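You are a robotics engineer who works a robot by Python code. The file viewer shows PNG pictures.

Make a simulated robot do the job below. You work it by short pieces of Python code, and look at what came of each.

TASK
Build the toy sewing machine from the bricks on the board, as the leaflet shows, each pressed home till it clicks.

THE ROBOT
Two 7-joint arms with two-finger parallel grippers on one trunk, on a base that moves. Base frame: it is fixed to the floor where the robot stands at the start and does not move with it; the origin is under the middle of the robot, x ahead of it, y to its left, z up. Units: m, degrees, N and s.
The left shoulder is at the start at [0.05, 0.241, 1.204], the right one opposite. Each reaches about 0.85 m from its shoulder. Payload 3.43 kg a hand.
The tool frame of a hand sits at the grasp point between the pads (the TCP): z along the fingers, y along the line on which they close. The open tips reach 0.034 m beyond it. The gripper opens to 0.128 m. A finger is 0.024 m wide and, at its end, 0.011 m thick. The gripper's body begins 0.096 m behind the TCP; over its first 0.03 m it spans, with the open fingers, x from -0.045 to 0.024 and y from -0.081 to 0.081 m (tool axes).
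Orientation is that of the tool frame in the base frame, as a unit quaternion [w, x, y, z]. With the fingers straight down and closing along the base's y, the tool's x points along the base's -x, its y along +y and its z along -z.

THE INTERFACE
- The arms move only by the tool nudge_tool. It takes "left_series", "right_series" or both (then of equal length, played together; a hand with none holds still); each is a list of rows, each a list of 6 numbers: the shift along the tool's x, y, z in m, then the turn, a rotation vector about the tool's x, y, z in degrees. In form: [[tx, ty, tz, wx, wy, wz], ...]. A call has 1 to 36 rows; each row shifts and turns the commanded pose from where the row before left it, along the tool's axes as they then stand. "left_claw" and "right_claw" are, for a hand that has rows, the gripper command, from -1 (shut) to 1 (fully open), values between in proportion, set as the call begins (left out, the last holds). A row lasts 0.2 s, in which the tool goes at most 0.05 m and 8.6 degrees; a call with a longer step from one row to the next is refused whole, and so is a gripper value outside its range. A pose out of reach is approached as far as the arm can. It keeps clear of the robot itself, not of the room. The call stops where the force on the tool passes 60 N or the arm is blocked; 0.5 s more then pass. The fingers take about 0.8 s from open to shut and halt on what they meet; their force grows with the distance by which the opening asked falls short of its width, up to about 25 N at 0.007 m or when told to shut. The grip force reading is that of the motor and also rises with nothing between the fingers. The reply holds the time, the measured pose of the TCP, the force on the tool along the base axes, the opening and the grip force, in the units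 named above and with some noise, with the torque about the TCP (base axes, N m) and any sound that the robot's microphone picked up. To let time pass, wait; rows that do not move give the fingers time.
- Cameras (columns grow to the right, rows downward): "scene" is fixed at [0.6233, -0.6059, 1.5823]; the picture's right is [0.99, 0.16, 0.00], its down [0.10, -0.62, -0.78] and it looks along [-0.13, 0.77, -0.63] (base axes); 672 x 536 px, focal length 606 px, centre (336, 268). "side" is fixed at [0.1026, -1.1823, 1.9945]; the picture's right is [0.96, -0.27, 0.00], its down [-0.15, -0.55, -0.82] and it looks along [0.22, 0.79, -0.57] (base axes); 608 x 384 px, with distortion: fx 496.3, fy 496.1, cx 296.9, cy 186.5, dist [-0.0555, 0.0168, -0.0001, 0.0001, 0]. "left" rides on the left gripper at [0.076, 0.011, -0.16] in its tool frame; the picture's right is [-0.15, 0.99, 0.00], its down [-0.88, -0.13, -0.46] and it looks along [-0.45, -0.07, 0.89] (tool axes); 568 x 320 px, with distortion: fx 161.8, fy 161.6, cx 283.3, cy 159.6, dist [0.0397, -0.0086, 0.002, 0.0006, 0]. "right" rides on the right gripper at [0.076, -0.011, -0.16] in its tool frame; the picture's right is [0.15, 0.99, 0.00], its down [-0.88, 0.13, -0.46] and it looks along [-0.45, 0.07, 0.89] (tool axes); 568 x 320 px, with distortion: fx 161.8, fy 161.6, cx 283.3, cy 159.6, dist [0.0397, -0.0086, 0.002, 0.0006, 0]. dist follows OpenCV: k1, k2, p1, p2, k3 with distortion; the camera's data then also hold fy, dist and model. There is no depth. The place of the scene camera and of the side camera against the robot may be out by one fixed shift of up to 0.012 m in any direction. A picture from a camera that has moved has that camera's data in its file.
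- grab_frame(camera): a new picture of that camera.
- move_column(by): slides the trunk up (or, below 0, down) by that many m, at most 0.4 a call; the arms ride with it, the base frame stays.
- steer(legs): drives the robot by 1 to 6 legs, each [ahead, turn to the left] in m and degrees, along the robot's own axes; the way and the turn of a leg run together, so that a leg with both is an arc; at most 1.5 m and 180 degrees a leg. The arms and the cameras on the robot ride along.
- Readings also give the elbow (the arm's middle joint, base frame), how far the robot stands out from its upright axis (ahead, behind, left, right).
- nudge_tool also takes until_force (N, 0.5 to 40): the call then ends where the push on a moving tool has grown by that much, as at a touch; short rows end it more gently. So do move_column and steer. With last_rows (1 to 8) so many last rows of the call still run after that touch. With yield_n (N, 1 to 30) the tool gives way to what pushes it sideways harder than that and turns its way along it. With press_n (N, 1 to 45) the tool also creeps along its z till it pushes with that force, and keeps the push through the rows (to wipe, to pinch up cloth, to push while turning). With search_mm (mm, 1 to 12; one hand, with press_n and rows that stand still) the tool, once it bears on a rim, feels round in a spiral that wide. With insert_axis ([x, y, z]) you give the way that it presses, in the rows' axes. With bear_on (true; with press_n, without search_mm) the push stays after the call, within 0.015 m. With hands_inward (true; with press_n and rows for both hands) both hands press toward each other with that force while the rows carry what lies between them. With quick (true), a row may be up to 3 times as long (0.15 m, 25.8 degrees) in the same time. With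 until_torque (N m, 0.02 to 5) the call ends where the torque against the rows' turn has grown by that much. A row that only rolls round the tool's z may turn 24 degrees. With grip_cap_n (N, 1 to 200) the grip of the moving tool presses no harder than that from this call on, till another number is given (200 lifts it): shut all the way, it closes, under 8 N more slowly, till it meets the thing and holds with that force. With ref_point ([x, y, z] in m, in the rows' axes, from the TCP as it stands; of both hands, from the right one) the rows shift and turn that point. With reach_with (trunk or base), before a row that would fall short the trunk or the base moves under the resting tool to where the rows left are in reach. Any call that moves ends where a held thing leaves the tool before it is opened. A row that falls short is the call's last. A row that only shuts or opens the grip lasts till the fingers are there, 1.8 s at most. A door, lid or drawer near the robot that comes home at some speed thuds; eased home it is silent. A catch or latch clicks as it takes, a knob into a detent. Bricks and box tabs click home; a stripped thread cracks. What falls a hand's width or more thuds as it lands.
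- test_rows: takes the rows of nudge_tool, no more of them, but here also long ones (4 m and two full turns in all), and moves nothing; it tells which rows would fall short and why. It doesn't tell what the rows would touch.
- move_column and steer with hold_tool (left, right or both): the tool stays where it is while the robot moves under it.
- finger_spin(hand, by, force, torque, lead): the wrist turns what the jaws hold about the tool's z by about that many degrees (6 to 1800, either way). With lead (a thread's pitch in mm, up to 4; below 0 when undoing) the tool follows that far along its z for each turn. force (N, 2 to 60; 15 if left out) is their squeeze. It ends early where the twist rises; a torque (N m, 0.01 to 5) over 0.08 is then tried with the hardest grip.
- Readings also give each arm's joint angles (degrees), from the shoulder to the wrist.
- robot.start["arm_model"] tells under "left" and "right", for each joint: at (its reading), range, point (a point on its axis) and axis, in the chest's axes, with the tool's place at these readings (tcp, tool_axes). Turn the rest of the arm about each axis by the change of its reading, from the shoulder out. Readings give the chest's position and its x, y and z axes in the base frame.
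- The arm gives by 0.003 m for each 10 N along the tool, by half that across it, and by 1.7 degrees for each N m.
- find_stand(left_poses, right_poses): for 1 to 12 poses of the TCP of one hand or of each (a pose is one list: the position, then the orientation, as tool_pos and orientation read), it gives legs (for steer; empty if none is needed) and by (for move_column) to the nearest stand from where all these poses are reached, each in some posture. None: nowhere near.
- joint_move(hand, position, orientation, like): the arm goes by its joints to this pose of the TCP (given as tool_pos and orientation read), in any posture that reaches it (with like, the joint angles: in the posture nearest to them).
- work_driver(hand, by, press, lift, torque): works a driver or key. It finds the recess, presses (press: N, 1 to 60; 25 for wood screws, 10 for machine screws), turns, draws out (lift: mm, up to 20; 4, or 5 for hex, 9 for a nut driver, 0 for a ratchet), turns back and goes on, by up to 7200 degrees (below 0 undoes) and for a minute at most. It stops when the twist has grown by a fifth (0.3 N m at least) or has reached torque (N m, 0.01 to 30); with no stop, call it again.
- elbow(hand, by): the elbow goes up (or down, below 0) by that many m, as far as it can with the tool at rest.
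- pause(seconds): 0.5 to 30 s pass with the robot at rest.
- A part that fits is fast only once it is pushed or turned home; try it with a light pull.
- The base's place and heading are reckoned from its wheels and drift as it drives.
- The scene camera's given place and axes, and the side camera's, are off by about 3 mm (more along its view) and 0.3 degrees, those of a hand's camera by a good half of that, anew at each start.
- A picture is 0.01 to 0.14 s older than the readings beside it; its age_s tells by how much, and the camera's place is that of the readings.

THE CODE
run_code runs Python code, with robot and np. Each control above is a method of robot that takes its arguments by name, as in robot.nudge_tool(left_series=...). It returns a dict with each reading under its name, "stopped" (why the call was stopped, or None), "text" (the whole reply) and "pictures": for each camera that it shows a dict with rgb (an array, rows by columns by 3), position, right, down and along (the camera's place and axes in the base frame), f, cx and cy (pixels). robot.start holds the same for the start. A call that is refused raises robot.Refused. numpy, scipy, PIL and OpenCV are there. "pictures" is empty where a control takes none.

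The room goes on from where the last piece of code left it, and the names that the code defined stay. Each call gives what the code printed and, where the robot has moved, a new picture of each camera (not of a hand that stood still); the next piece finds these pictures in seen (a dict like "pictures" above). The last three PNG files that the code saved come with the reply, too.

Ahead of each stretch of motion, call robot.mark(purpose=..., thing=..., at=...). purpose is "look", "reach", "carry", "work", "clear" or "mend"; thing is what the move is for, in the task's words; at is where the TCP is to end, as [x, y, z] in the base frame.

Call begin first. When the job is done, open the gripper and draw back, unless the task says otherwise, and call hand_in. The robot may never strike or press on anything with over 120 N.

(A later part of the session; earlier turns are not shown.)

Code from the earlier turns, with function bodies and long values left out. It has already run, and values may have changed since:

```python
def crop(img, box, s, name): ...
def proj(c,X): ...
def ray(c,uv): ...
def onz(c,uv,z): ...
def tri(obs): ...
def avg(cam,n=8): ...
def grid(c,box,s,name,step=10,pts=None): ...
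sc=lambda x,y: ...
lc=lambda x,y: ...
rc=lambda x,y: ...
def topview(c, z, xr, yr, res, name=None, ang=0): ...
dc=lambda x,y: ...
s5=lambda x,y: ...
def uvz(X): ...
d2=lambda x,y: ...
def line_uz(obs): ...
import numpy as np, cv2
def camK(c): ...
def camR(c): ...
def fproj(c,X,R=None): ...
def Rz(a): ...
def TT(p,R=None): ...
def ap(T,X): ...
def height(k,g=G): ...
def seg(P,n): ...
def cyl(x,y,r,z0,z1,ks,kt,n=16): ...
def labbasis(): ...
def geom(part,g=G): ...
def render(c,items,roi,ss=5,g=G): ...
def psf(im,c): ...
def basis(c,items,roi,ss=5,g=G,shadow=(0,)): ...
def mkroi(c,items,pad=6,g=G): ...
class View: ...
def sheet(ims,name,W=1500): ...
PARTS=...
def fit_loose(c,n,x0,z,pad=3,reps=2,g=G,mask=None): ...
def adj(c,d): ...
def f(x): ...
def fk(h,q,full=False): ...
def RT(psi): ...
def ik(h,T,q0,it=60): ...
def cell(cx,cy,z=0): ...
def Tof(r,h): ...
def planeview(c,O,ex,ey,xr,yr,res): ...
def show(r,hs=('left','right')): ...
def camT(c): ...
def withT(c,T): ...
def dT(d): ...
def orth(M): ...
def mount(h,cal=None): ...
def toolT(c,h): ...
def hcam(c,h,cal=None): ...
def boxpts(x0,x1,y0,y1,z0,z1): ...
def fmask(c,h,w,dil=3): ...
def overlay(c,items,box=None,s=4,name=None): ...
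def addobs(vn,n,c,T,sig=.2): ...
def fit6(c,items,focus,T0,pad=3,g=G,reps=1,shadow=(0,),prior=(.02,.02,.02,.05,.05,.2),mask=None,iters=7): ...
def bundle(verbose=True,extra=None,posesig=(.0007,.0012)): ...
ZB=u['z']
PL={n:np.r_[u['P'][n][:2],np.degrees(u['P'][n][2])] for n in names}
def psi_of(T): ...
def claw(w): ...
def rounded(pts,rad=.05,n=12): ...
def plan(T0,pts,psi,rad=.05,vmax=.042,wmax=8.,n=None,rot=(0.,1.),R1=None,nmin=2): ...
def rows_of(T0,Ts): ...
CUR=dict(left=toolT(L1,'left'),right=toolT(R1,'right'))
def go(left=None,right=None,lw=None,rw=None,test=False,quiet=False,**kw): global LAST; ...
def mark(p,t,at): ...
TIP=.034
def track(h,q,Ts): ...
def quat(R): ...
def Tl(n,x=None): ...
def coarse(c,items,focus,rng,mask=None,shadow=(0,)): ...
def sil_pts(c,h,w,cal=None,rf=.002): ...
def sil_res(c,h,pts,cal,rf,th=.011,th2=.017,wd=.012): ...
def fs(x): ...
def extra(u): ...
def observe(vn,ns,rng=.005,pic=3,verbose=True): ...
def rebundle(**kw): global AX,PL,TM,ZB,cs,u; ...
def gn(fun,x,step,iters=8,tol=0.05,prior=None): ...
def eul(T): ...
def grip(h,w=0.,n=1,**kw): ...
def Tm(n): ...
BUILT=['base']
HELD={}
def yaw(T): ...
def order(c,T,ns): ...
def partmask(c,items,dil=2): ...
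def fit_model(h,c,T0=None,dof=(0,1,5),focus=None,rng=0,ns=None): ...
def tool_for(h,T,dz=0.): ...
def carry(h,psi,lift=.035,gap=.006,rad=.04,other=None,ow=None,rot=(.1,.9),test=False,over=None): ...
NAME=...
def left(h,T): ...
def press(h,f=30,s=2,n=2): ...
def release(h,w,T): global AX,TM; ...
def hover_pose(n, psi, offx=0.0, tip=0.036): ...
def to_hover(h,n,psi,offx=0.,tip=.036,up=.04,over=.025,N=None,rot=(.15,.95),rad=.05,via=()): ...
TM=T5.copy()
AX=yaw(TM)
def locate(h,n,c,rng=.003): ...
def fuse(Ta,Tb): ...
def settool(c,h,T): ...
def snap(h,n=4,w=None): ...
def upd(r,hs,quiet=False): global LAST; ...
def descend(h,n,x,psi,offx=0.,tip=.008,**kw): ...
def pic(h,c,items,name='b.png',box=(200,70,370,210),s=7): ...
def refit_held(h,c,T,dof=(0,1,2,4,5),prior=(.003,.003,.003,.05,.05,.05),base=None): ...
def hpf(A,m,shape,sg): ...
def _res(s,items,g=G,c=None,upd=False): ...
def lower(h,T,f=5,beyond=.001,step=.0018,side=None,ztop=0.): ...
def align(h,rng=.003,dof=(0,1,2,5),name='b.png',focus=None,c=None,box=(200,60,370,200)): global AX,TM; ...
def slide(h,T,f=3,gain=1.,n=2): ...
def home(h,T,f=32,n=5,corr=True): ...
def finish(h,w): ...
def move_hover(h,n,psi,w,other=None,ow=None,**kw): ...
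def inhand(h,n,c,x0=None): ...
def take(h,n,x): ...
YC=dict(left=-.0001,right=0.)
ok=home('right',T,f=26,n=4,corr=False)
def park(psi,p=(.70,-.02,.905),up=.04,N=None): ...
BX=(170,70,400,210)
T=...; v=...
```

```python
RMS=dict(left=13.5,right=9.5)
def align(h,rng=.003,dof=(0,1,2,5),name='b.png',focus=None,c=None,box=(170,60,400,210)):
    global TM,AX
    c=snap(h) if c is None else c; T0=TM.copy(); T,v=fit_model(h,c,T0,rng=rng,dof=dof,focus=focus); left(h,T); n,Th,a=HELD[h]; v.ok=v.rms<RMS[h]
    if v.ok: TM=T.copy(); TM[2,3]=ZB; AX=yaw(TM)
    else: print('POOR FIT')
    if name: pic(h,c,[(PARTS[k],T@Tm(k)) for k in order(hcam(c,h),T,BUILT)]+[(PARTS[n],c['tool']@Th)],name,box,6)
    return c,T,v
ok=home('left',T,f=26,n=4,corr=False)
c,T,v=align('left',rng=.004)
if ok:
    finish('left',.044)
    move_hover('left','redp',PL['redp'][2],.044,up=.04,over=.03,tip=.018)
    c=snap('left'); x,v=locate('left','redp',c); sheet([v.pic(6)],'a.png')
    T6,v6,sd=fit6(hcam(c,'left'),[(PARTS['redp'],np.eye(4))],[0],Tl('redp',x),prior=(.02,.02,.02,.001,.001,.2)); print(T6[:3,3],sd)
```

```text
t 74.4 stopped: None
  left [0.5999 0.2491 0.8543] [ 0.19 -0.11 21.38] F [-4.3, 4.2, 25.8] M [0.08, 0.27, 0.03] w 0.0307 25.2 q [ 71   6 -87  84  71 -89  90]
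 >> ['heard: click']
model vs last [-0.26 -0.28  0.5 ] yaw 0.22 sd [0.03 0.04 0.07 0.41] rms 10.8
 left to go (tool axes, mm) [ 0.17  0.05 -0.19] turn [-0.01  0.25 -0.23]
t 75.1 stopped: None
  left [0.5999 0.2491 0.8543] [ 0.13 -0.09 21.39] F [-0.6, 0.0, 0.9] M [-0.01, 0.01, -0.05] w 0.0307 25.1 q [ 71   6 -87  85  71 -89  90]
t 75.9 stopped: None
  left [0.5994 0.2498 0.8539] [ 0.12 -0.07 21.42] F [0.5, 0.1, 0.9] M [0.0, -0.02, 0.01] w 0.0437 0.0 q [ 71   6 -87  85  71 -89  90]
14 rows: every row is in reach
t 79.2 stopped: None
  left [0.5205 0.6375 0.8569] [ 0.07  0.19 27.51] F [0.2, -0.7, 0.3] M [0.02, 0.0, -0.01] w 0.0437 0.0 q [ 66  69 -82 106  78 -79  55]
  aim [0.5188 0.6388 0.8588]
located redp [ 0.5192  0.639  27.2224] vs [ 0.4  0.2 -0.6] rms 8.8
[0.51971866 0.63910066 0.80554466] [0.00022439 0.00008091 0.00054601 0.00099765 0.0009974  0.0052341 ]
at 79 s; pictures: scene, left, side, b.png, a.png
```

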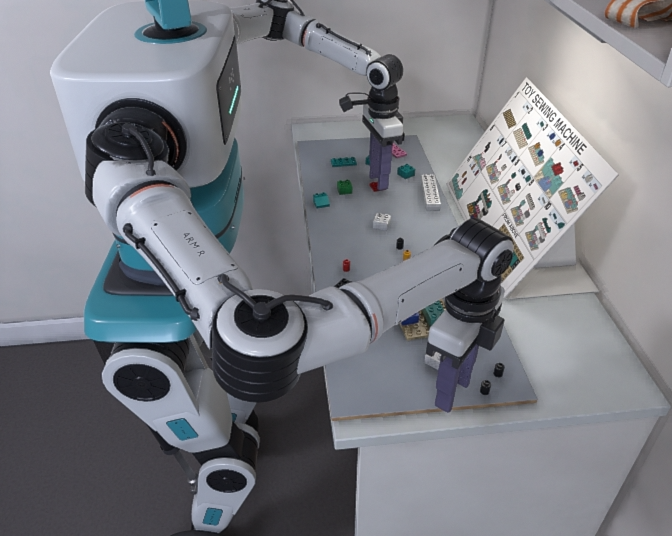

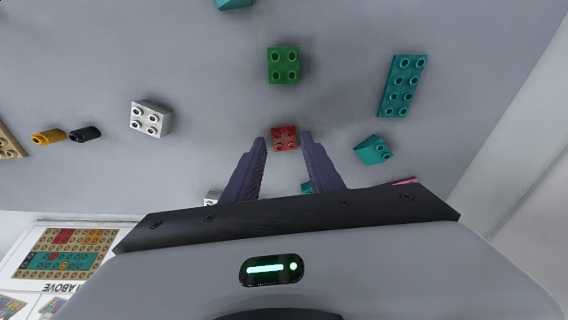

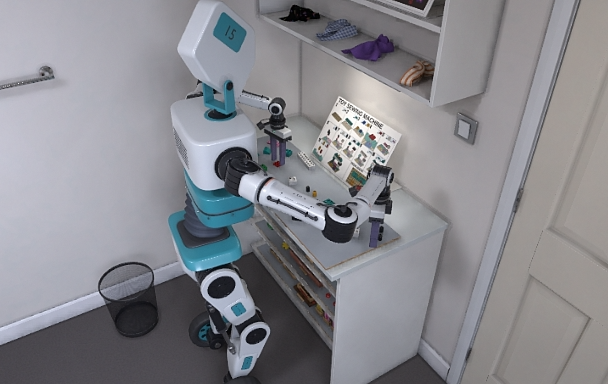

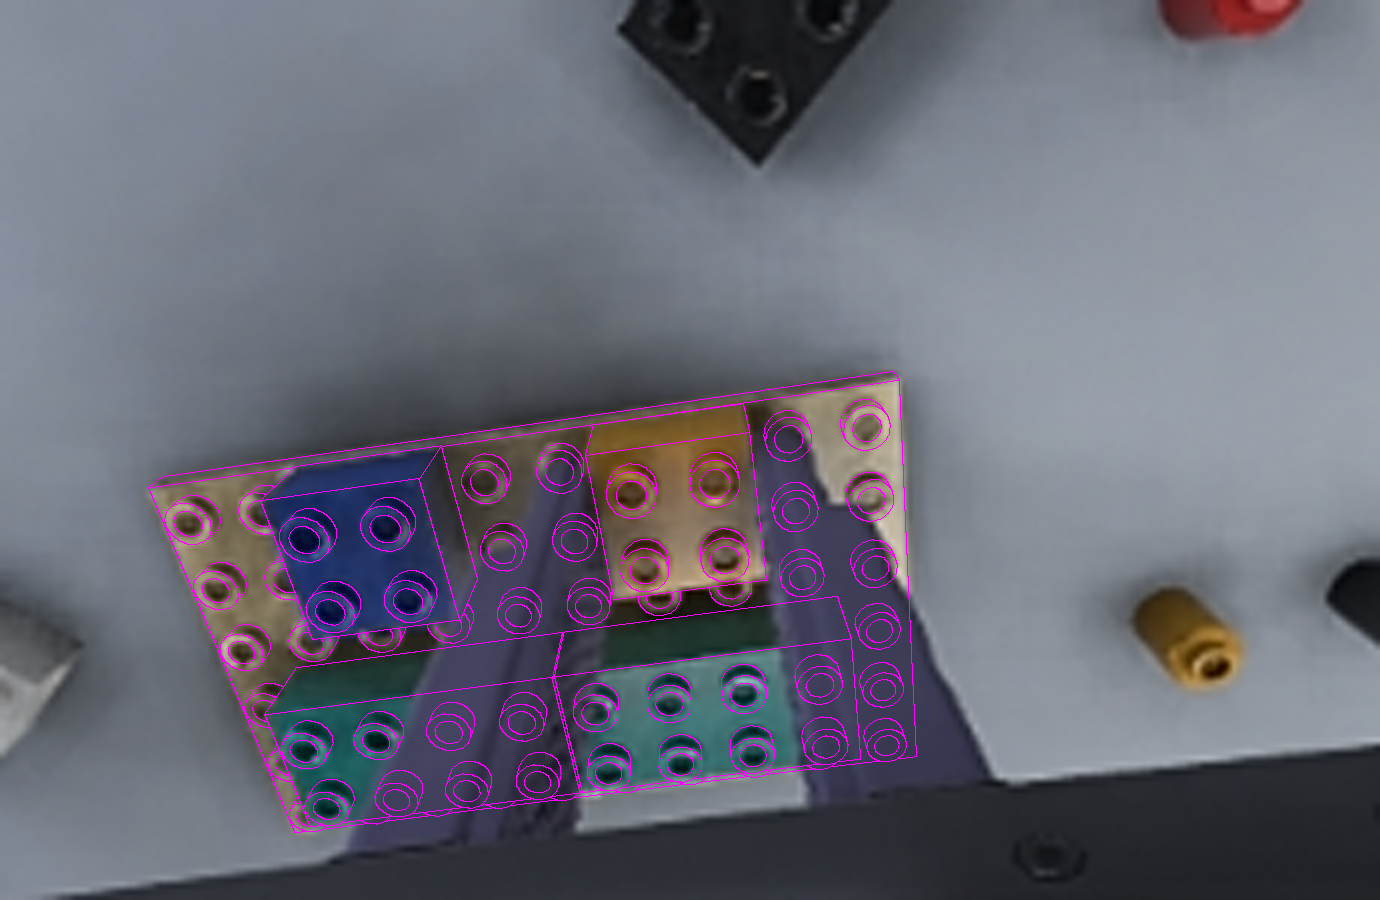

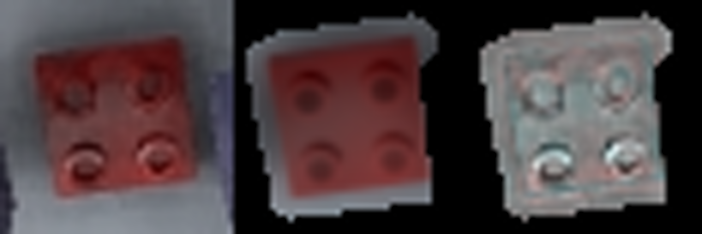

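```python
def descend_touch(h,n,x,psi,offx=0.,back=.0011):
    p=np.r_[x[:2],ZB+TIP]-RT(psi)@[offx,0,0]; mark('reach',NAME[n],p+[0,0,back]); d=CUR[h][2,3]-p[2]
    zs=list(np.linspace(d,.003,int(np.ceil((d-.003)/.0048))+1)[1:])+[.0015,0,-.0015,-.003,-.0045]
    Ts=[TT(p+[0,0,z],RT(psi)) for z in zs]; Ts.append(TT(p+[0,0,zs[-1]+back],RT(psi)))
    r=go(**{h:Ts},until_force=2.5,last_rows=1); print('  tip above board by pose',round((CUR[h][2,3]-p[2])*1000,2)); return r
descend_touch('left','redp',x,x[2])
c,v2=take('left','redp',x); sheet([v2.pic(6)],'a.png')
Th=HELD['left'][1]; c2=dict(c); c2['mask']=fmask(c,'left',c['w'],0)
T6,v6,sd=fit6(hcam(c2,'left'),[(PARTS['redp'],np.eye(4))],[0],c['tool']@Th,prior=(.02,.02,.02,.001,.001,.01)); print((np.linalg.inv(c['tool'])@T6)[:3,3],sd)
pic('left',c,[(PARTS['redp'],c['tool']@Th)],'b.png',(240,105,330,180),10)
```

```text
t 81.3 stopped: None
  left [0.5188 0.6388 0.844 ] [ 0.02 -0.09 27.46] F [0.5, -0.6, 0.2] M [0.02, 0.02, -0.03] w 0.0437 0.0 q [ 64  69 -82 106  76 -77  55]
 >> ['a touch in row 6; it went on from row 9']
  tip above board by pose 3.2
t 82.3 stopped: None
  left [0.5188 0.6388 0.8442] [-0.05 -0.07 27.46] F [0.5, -0.7, -0.1] M [-0.01, 0.0, 0.03] w 0.0315 25.5 q [ 64  69 -82 106  77 -77  55]
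in hand redp [-0.37 -0.25 37.35] yaw seen -0.23 rms 7.8
[-0.00009993 -0.00021328  0.03675721] [0.00018784 0.00007301 0.00043088 0.00099757 0.0009953  0.00411022]
at 82 s; pictures: scene, left, side, a.png, b.png
```

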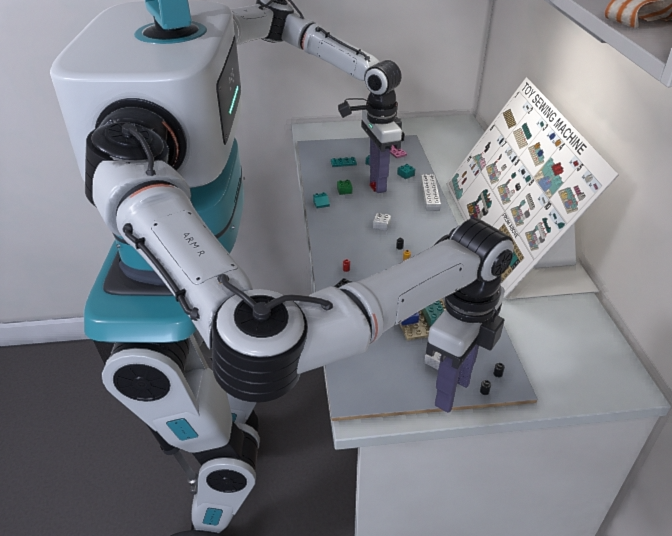

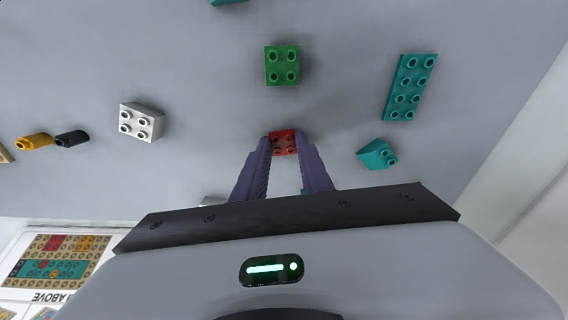

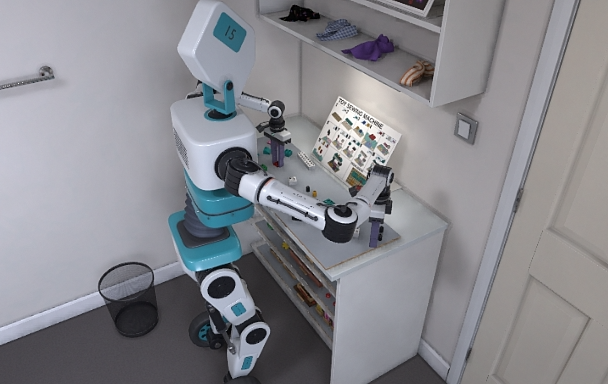

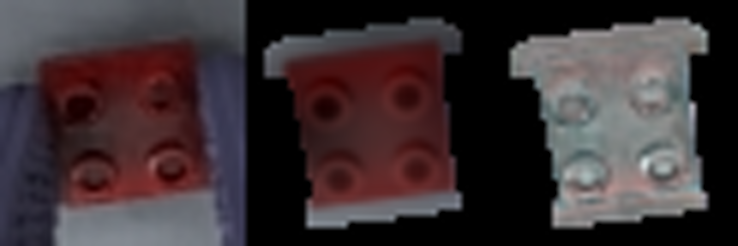

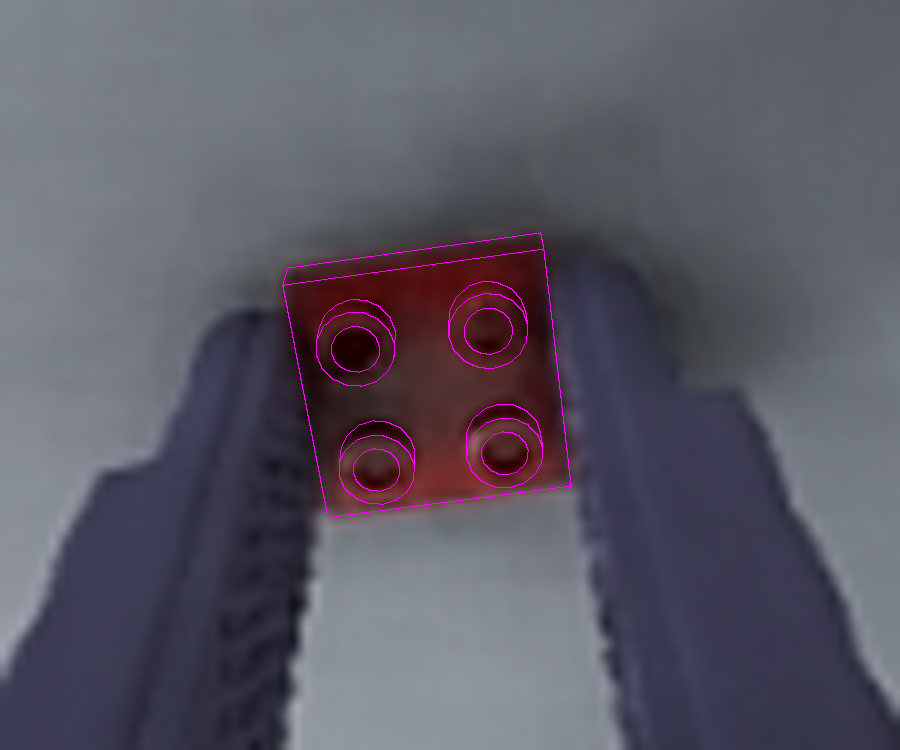

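```python
TIP=.036
assert 'every row' in carry('left',AX+90,lift=.05,over=.022,gap=.005,test=True)
carry('left',AX+90,lift=.05,over=.022,gap=.005)
c,T,v=align('left',rng=.005,name='a.png')
if v.ok:
    lower('left',T); c,T,v=align('left',rng=.003)
```

```text
18 rows: every row is in reach
aim [0.6228 0.1895 0.8794] 21.61
t 86.3 stopped: None
  left [0.6237 0.1903 0.8793] [-0.25 -0.04 21.76] F [-0.9, -0.7, -0.2] M [0.0, 0.02, 0.0] w 0.0315 24.7 q [ 72  -6 -84  71  71 -91  88]
aim [0.6228 0.1895 0.8794] 21.61
model vs last [-1.09  0.75  0.08] yaw 0.2 sd [0.03 0.04 0.08 0.42] rms 12.8
 left to go (tool axes, mm) [0.34 0.67 9.49] turn [-0.2  -0.03 -0.05]
t 88.1 stopped: stopped in row 6 (left hand): the force on the tool changed by as much as was asked; the c
  left [0.6218 0.1908 0.8738] [ 0.3  -0.06 21.69] F [-0.2, 0.4, 0.7] M [0.02, 0.0, -0.05] w 0.0315 25.1 q [ 72  -6 -85  70  70 -91  87]
 left to go (tool axes, mm) [-1.29 -0.54  3.92] turn [ 0.35 -0.01 -0.12]
model vs last [-0.79 -0.85  0.59] yaw -0.08 sd [0.03 0.04 0.07 0.4 ] rms 12.9
 left to go (tool axes, mm) [-0.39  0.3   3.42] turn [ 0.35 -0.01 -0.04]
at 88 s; pictures: scene, left, side, a.png, b.png
```

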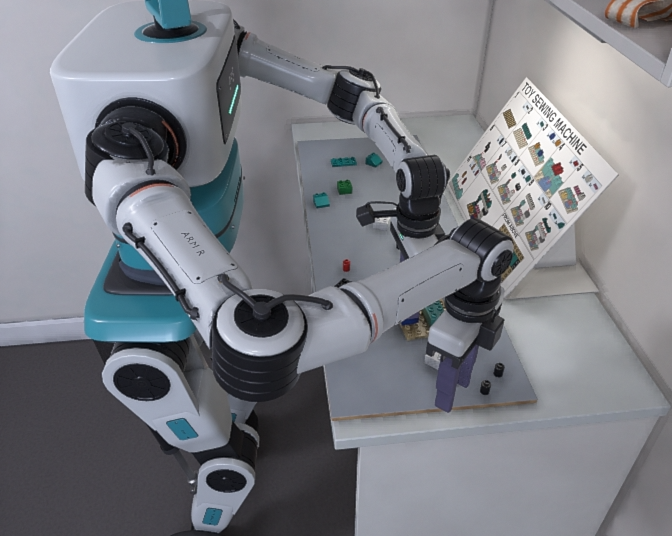

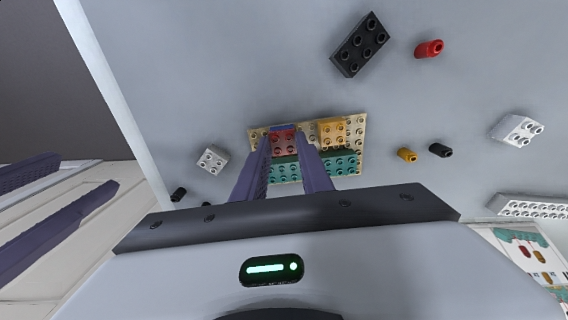

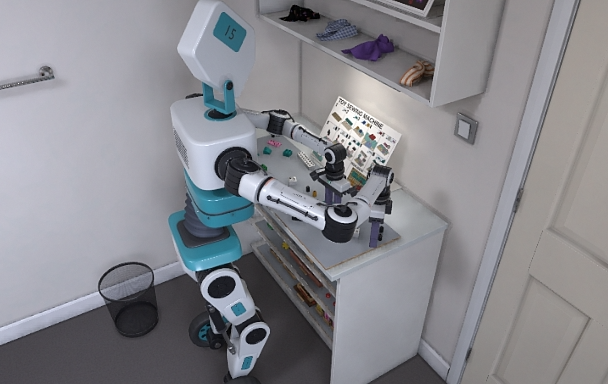

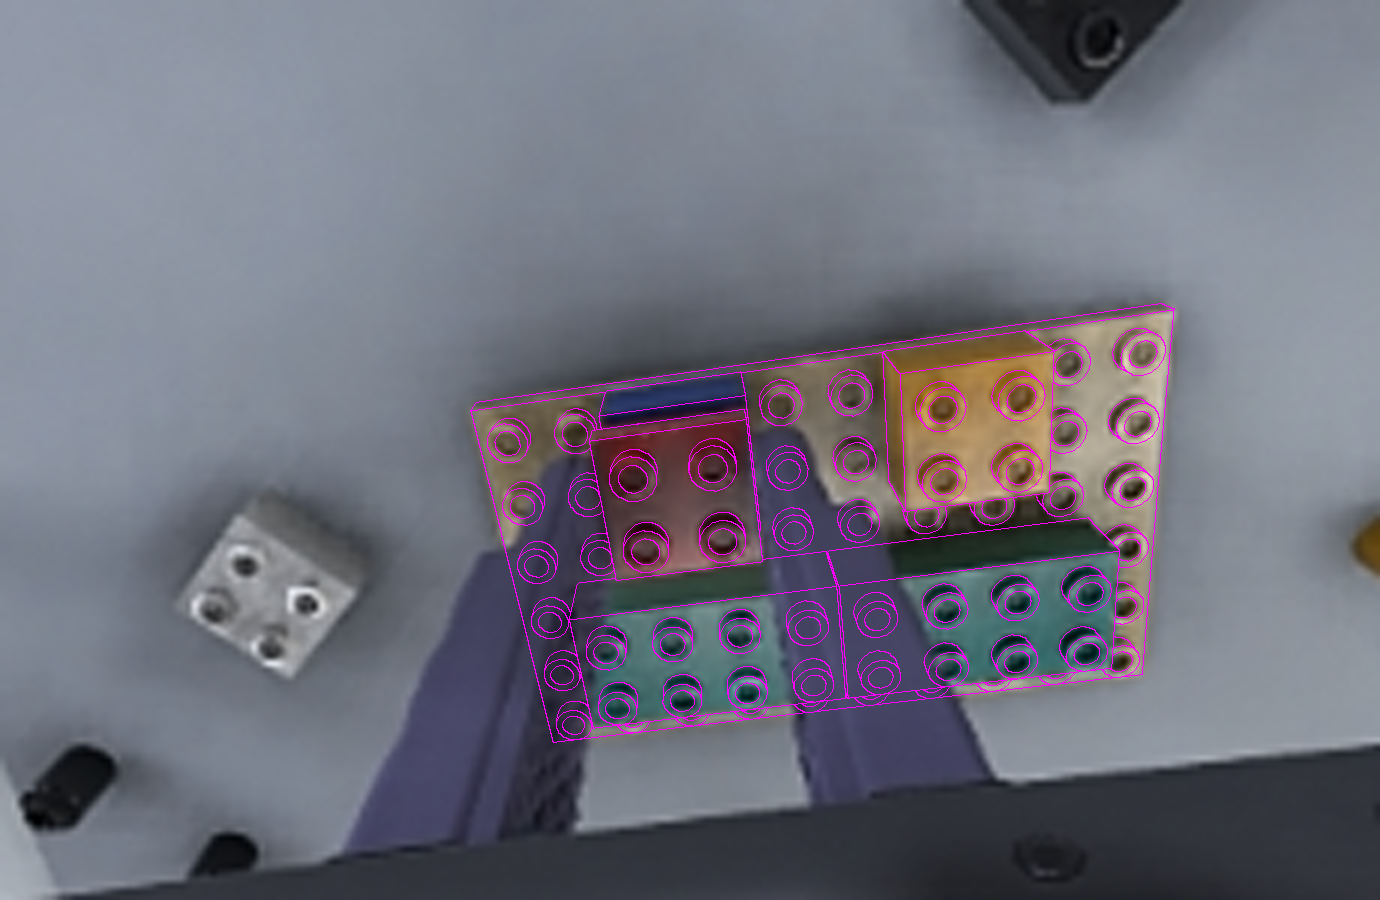

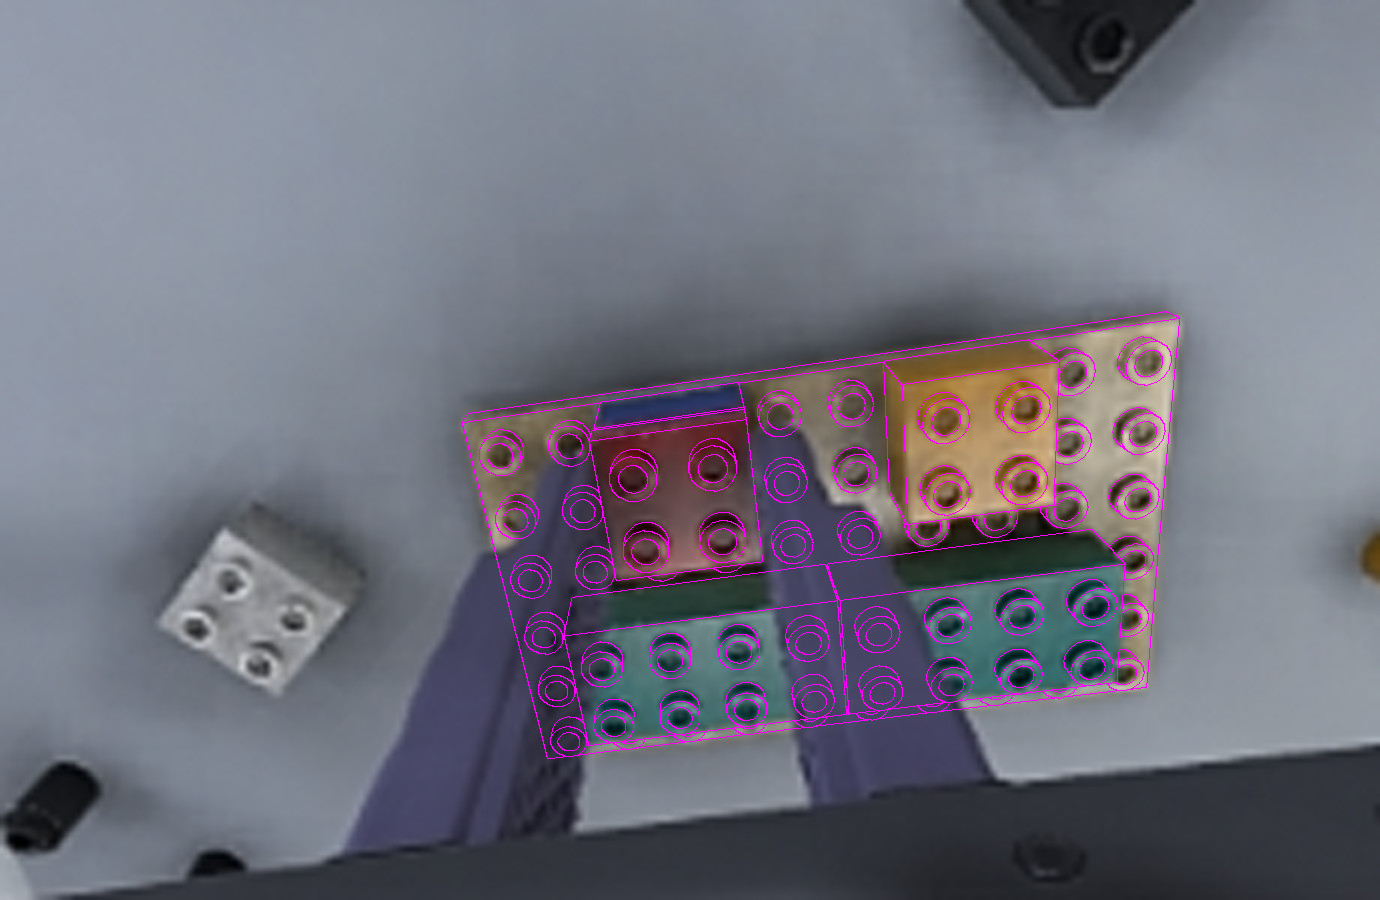

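```python
RMS['left']=14.5
ok=home('left',T,f=22,n=4)
c,T,v=align('left',rng=.003)
```

```text
t 89.2 stopped: None
  left [0.6222 0.1908 0.8692] [-0.41  0.14 21.62] F [-2.5, 0.9, 13.0] M [0.04, 0.13, -0.02] w 0.0315 24.7 q [ 71  -6 -85  70  70 -90  87]
 >> ['heard: click']
model vs last [ 0.6  -0.76  0.19] yaw 0.0 sd [0.03 0.04 0.07 0.4 ] rms 13.2
 left to go (tool axes, mm) [ 0.71 -0.21 -0.76] turn [-0.37 -0.22 -0.11]
at 89 s; pictures: scene, left, side, b.png
```

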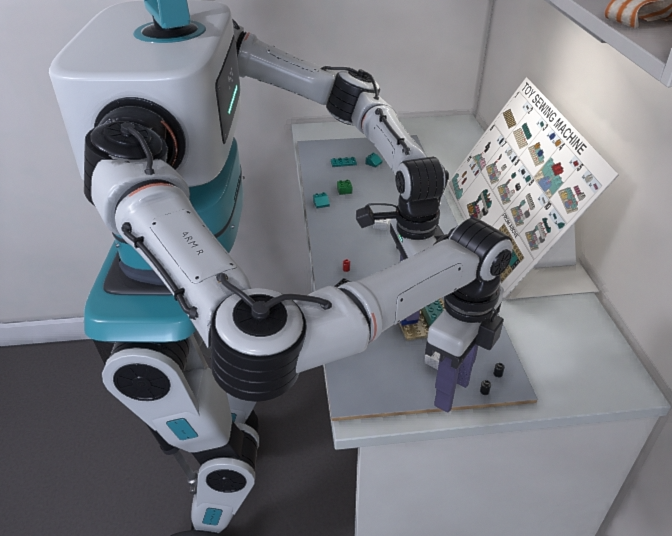

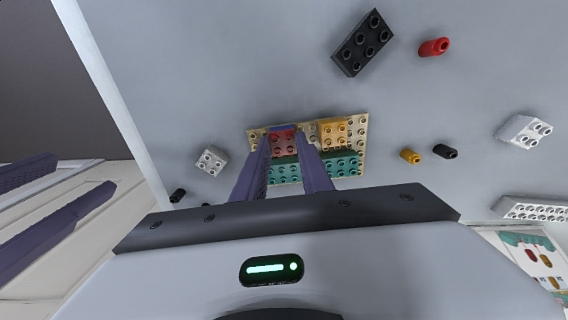

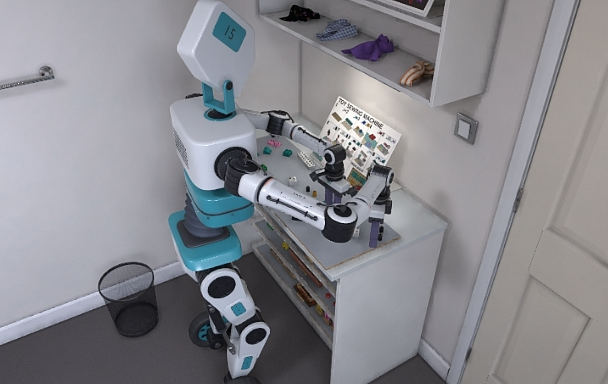

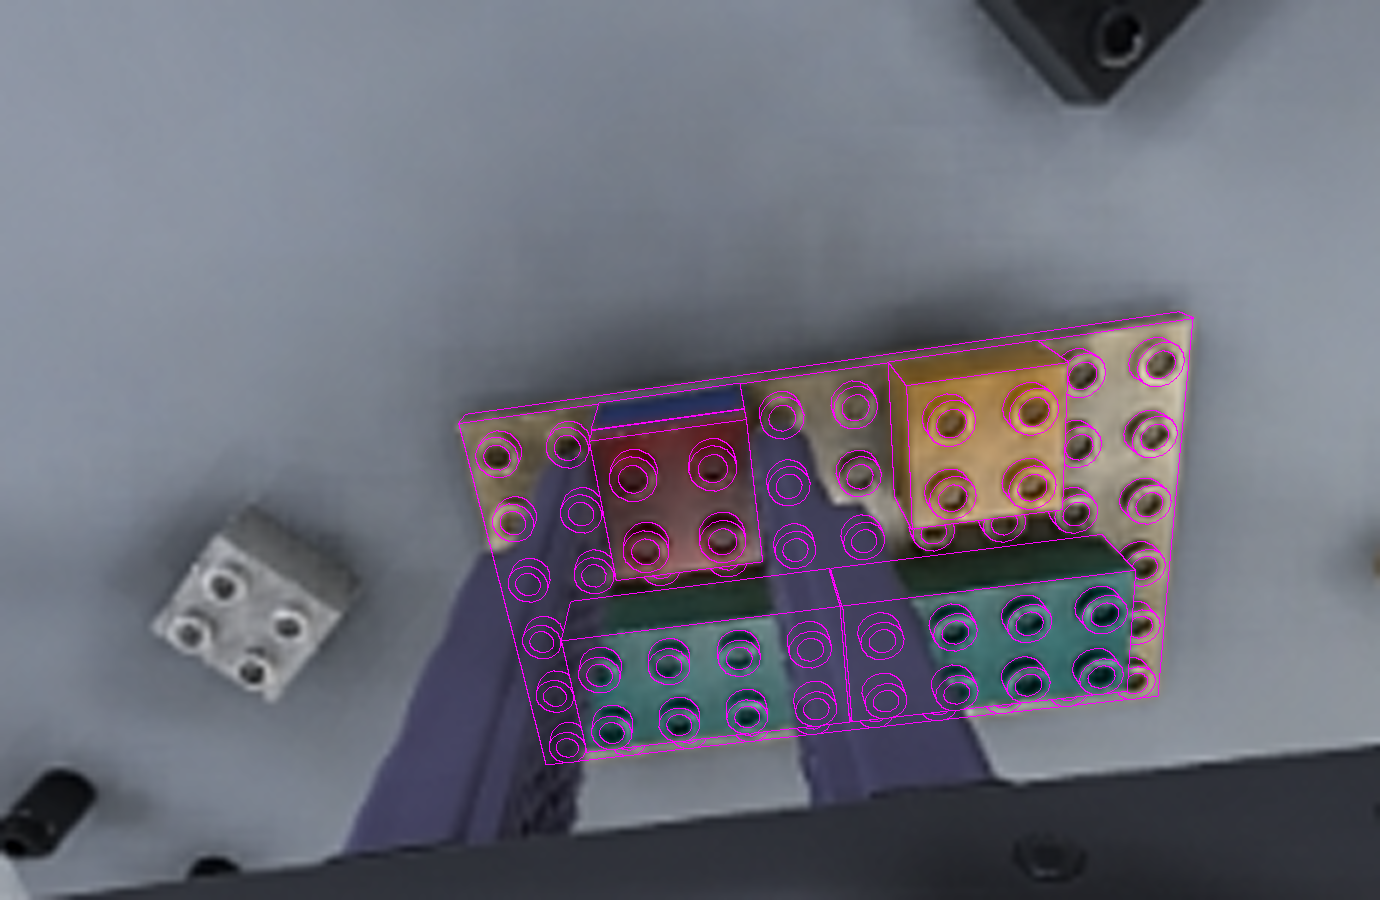

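```python
finish('left',.044)
TL=to_hover('left','pink',PL['pink'][2],up=.035,over=.035,tip=.016)
TR=to_hover('right','whiteA',PL['whiteA'][2],up=0,over=.02,N=len(TL),tip=.034)
assert 'every row' in go(TL,TR,test=True)
mark('reach',NAME['whiteA'],TR[-1][:3,3]); go(TL,TR,lw=.044,rw=.046)
c=snap('right'); x,v=locate('right','whiteA',c); sheet([v.pic(5)],'a.png')
if v.rms<10:
    descend('right','whiteA',x,x[2],tip=.007); c,v2=take('right','whiteA',x); sheet([v.pic(5),v2.pic(5)],'a.png')
```

```text
t 89.9 stopped: None
  left [0.6222 0.1914 0.8695] [-0.43  0.06 21.74] F [0.4, -1.6, 1.9] M [-0.07, 0.12, 0.05] w 0.0315 25.3 q [ 71  -6 -85  70  70 -90  87]
t 90.4 stopped: None
  left [0.6221 0.1921 0.8683] [-0.3   0.13 21.68] F [0.2, 0.0, -0.3] M [0.03, 0.0, 0.0] w 0.0438 0.1 q [ 71  -6 -85  70  70 -90  87]
20 rows: every row is in reach
t 94.8 stopped: None
  left [0.5467 0.8211 0.8608] [  0.21   0.13 -50.58] F [-0.1, -0.4, 0.4] M [-0.01, 0.02, 0.01] w 0.0438 0.1 q [ 69  69 -80  70  86 -78 -59]
  right [0.6812 0.1016 0.8774] [ -0.02  -0.09 -26.47] F [0.7, -0.3, 0.2] M [0.01, -0.02, 0.01] w 0.0457 0.0 q [  73   40  -83   96 -104   87  -89]
located whiteA [  0.681    0.1    -27.8936] vs [ 1.4 -0.5 -1.4] rms 6.1
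t 96.0 stopped: None
  right [0.6794 0.1002 0.849 ] [  0.02  -0.2  -27.65] F [0.5, 0.3, 0.3] M [0.01, 0.0, 0.01] w 0.0457 0.0 q [  70   40  -84   94 -106   84  -88]
  aim [0.681  0.1    0.8498]
t 97.0 stopped: None
  right [0.6793 0.1007 0.8493] [  0.03  -0.2  -27.66] F [-0.3, -0.2, -0.8] M [0.03, 0.03, 0.01] w 0.0304 24.8 q [  70   40  -84   94 -106   84  -88]
in hand whiteA [-1.86  0.12 42.46] yaw seen -1.31 rms 8.0
at 97 s; pictures: scene, right, left, side, a.png
```

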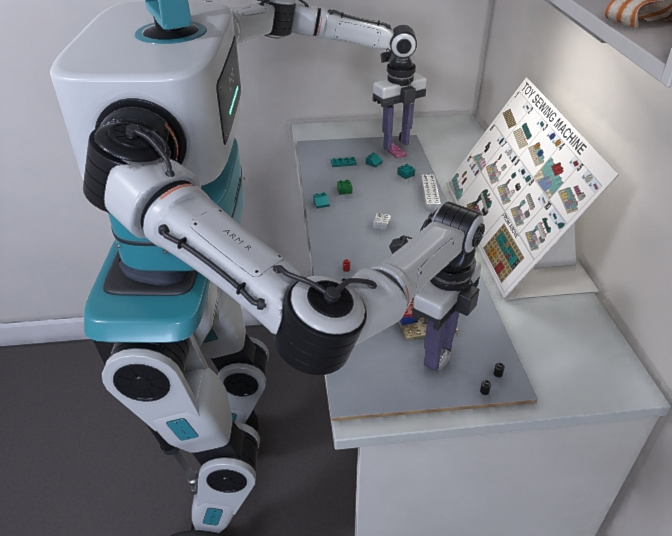

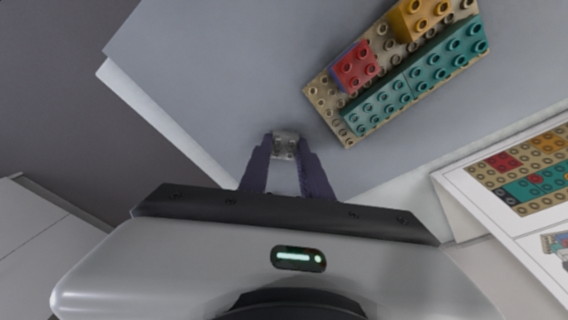

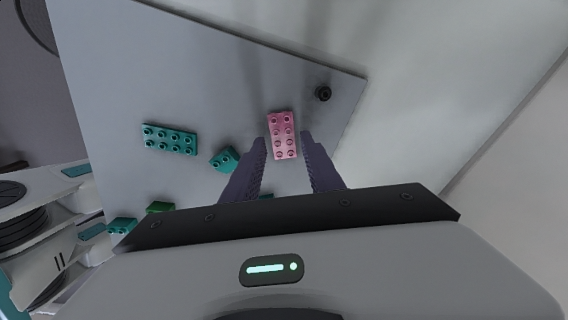

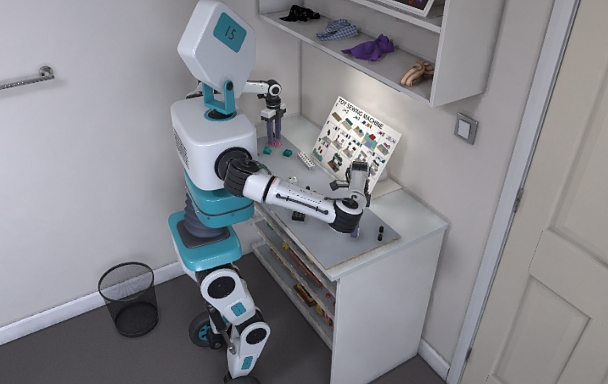

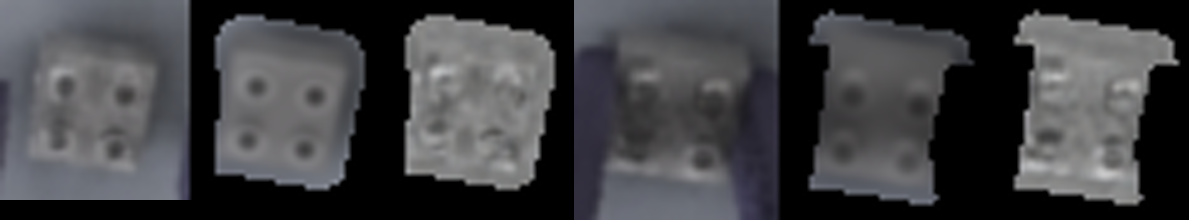

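```python
assert 'every row' in carry('right',AX,lift=.046,over=.011,gap=.005,rad=.03,test=True)
carry('right',AX,lift=.046,over=.011,gap=.005,rad=.03)
c,T,v=align('right',rng=.005,name='a.png',box=(200,30,370,190))
Th4,v4=refit_held('right',c,T,dof=(0,1)); sheet([v4.pic(8)],'b.png')
```

```text
9 rows: every row is in reach
aim [0.6718 0.195  0.8845] -68.37
t 99.2 stopped: None
  right [0.671  0.1939 0.8856] [  0.12  -0.1  -68.61] F [0.2, 0.4, 0.0] M [-0.03, 0.0, 0.01] w 0.0304 24.9 q [  72   26  -81   89 -106   91  -40]
aim [0.6718 0.195  0.8845] -68.37
model vs last [-0.48 -0.47 -0.18] yaw 0.28 sd [0.01 0.02 0.06 0.29] rms 6.5
 left to go (tool axes, mm) [ 1.27  0.84 10.94] turn [ 0.09 -0.1  -0.52]
held [-0.79  0.04 42.45] rot [-0.03  0.2  -0.1 ] sd [0.06 0.06] 8.5
at 99 s; pictures: scene, right, side, a.png, b.png
```

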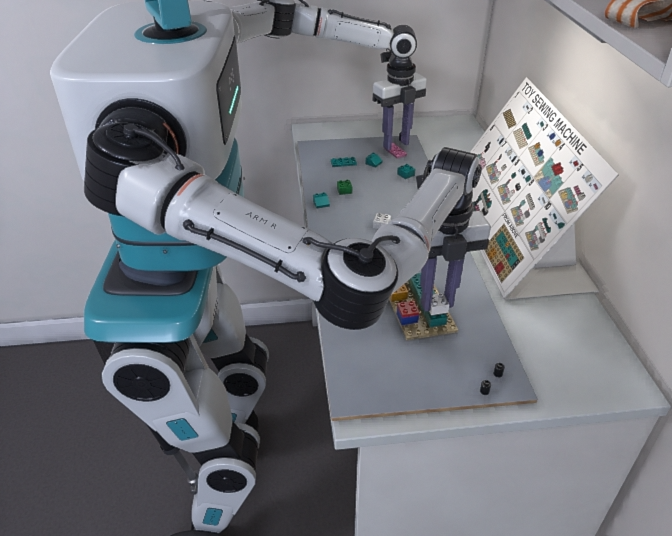

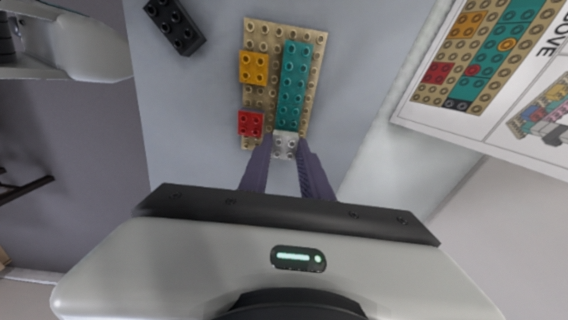

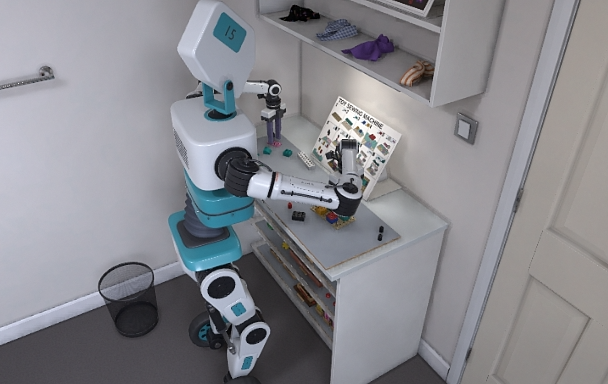

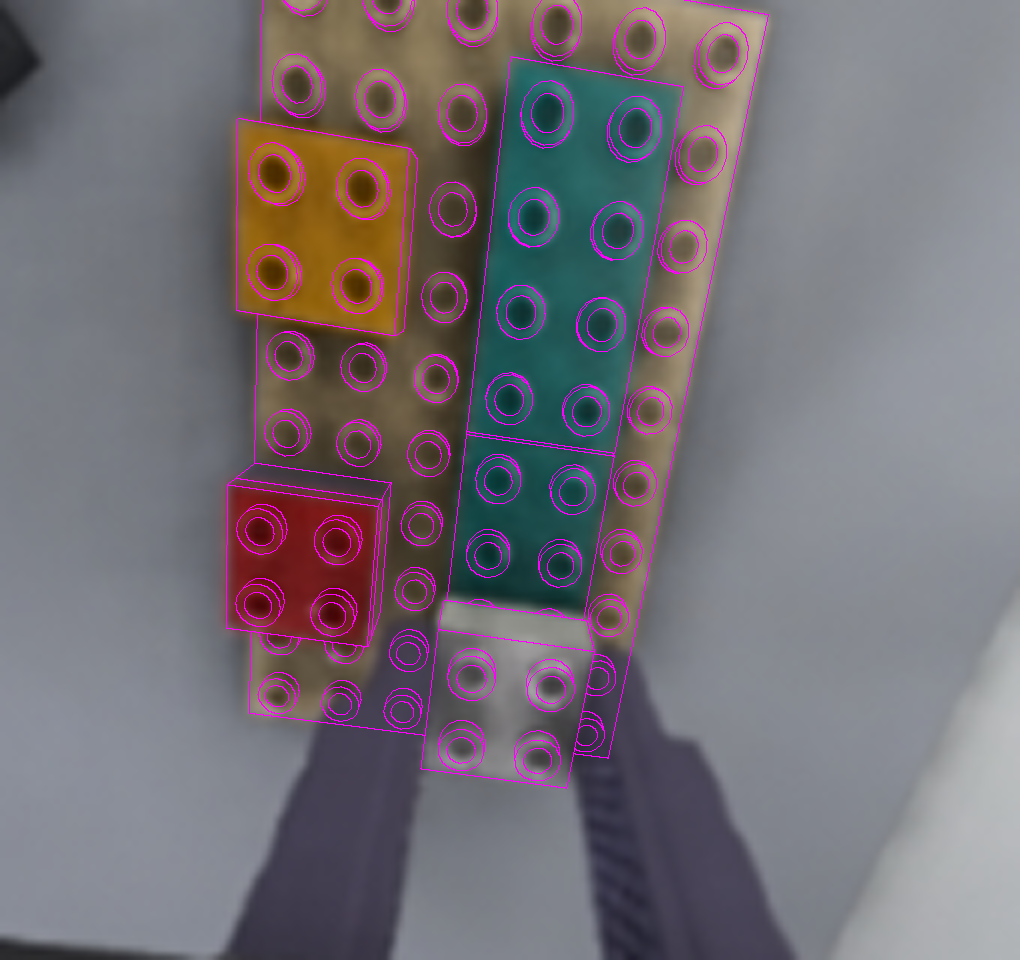

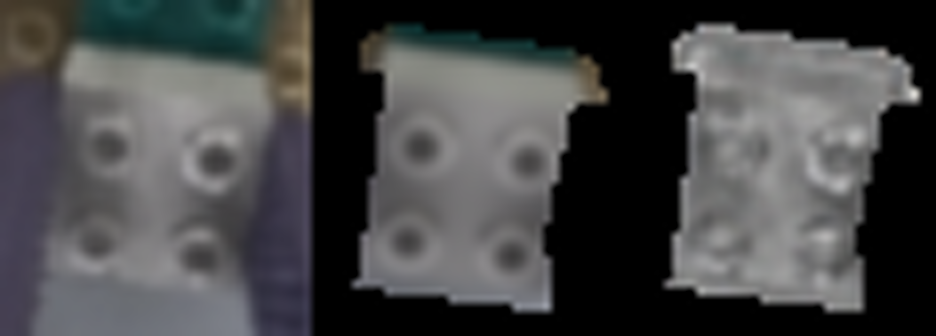

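```python
n,Th,a=HELD['right']; Th=Th.copy(); Th[0,3]=-.00095; HELD['right']=(n,Th,a)
def resid(h,T): return (np.linalg.inv(CUR[h])@tool_for(h,T))[:3,3]
def seat(h,T,f,n=4,box=(170,40,400,200),tol=.0012,zmax=.0052,**kw):
    lower(h,T,**kw); c,T,v=align(h,rng=.003,box=box); d=resid(h,T)
    if not v.ok or np.hypot(*d[:2])>tol or d[2]>zmax: print('NOT PRESSED'); return False,c,T
    ok=home(h,T,f=f,n=n,corr=d[2]>.003); c,T,v=align(h,rng=.002,box=box); return ok,c,T
ok,c,T=seat('right',T,24)
```

```text
t 100.8 stopped: stopped in row 6 (right hand): the force on the tool changed by as much as was asked; the 
  right [0.6728 0.195  0.8779] [  0.07  -0.15 -68.08] F [-0.6, -0.2, -0.2] M [-0.02, -0.02, -0.01] w 0.0304 24.7 q [  72   25  -81   88 -106   90  -40]
 left to go (tool axes, mm) [ 0.03 -1.21  3.25] turn [ 0.04 -0.05  0.01]
model vs last [ 0.67  0.6  -0.85] yaw -0.03 sd [0.01 0.02 0.05 0.27] rms 6.4
 left to go (tool axes, mm) [-0.64 -0.63  3.92] turn [ 0.04 -0.05  0.04]
t 102.0 stopped: None
  right [0.6733 0.1955 0.8776] [  0.12  -0.26 -67.99] F [-3.7, -2.3, 24.8] M [-0.25, 0.25, 0.0] w 0.0304 25.1 q [  72   25  -81   88 -107   90  -41]
model vs last [-0.52  0.57 -0.98] yaw 0.12 sd [0.01 0.02 0.05 0.28] rms 6.4
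 left to go (tool axes, mm) [-0.37 -0.68  3.75] turn [0.09 0.06 0.02]
at 102 s; pictures: scene, right, side, b.png
```

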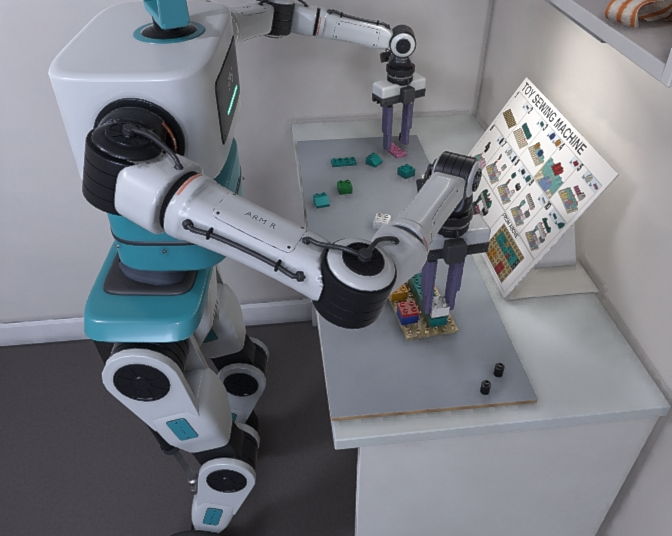

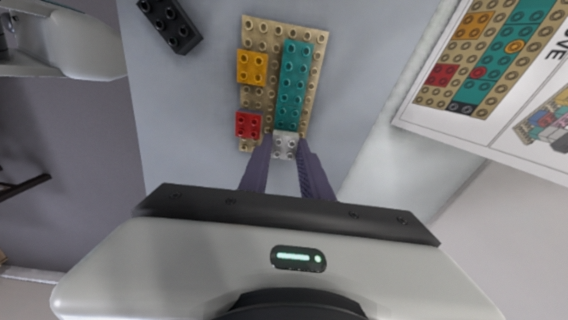

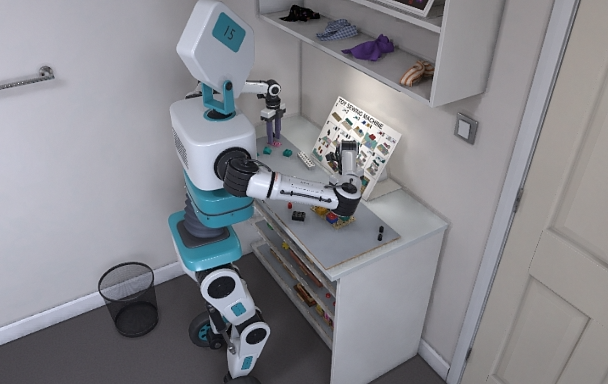

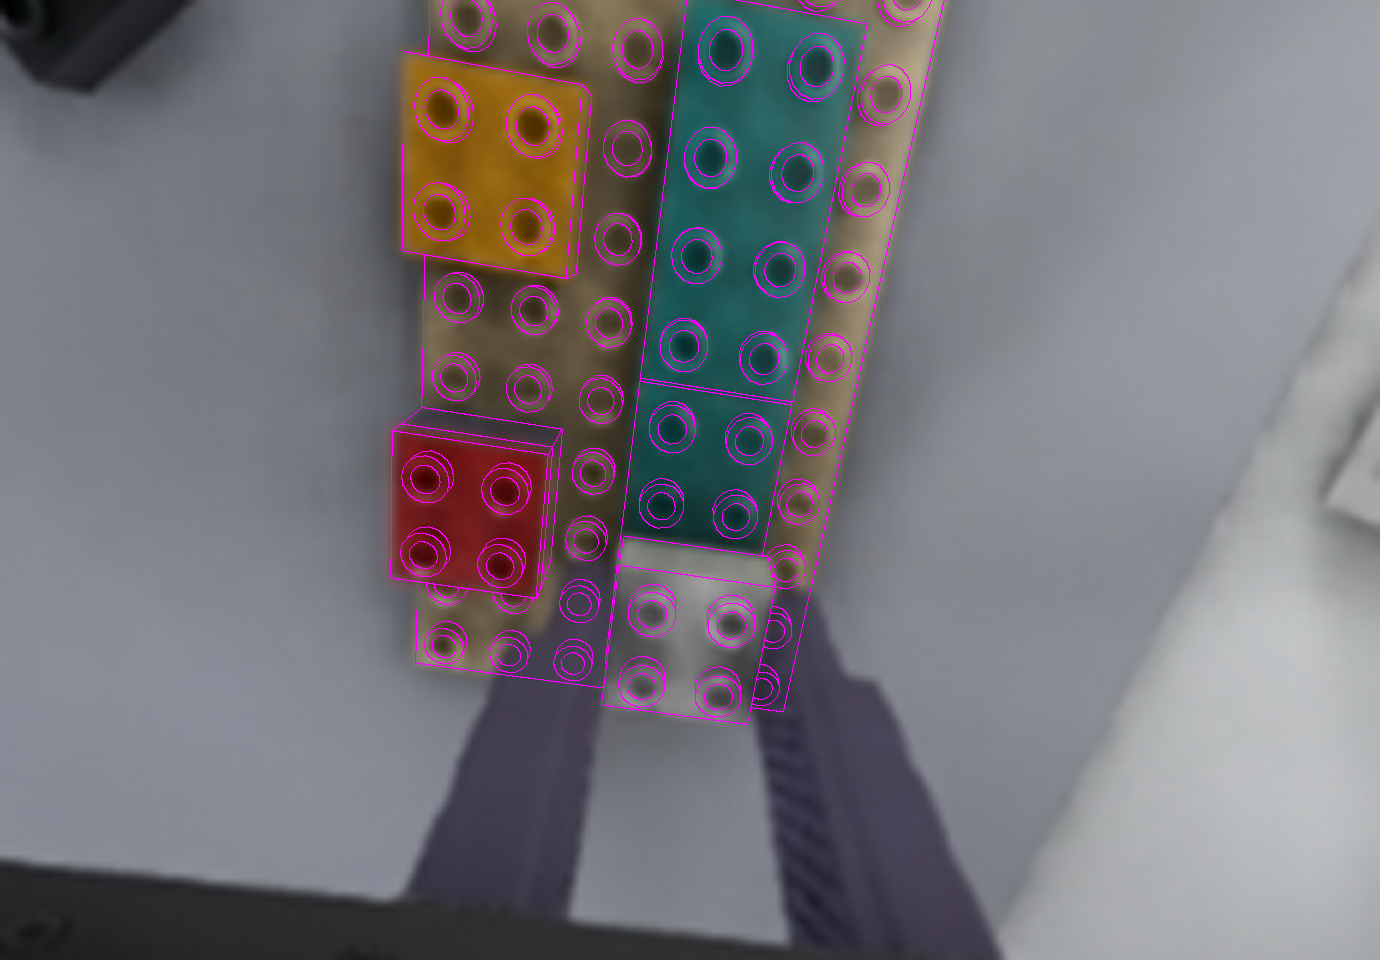

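```python
mark('mend',NAME['whiteA'],tool_for('right',T)[:3,3])
r=robot.nudge_tool(right_series=[[0.]*6]*2,press_n=1.5); upd(r,['right'])
c,T,v=align('right',rng=.002,box=(170,40,400,200))
```

```text
t 102.6 stopped: None
  right [0.6734 0.1947 0.8774] [  0.03  -0.04 -68.01] F [-1.5, 0.6, 3.2] M [0.0, 0.08, -0.05] w 0.0304 25.2 q [  72   25  -81   88 -106   90  -41]
model vs last [ 0.6  -0.34 -1.14] yaw -0.05 sd [0.01 0.02 0.05 0.28] rms 6.4
 left to go (tool axes, mm) [-0.23 -0.78  3.63] turn [-0.   -0.16  0.04]
at 103 s; pictures: scene, side, b.png
```

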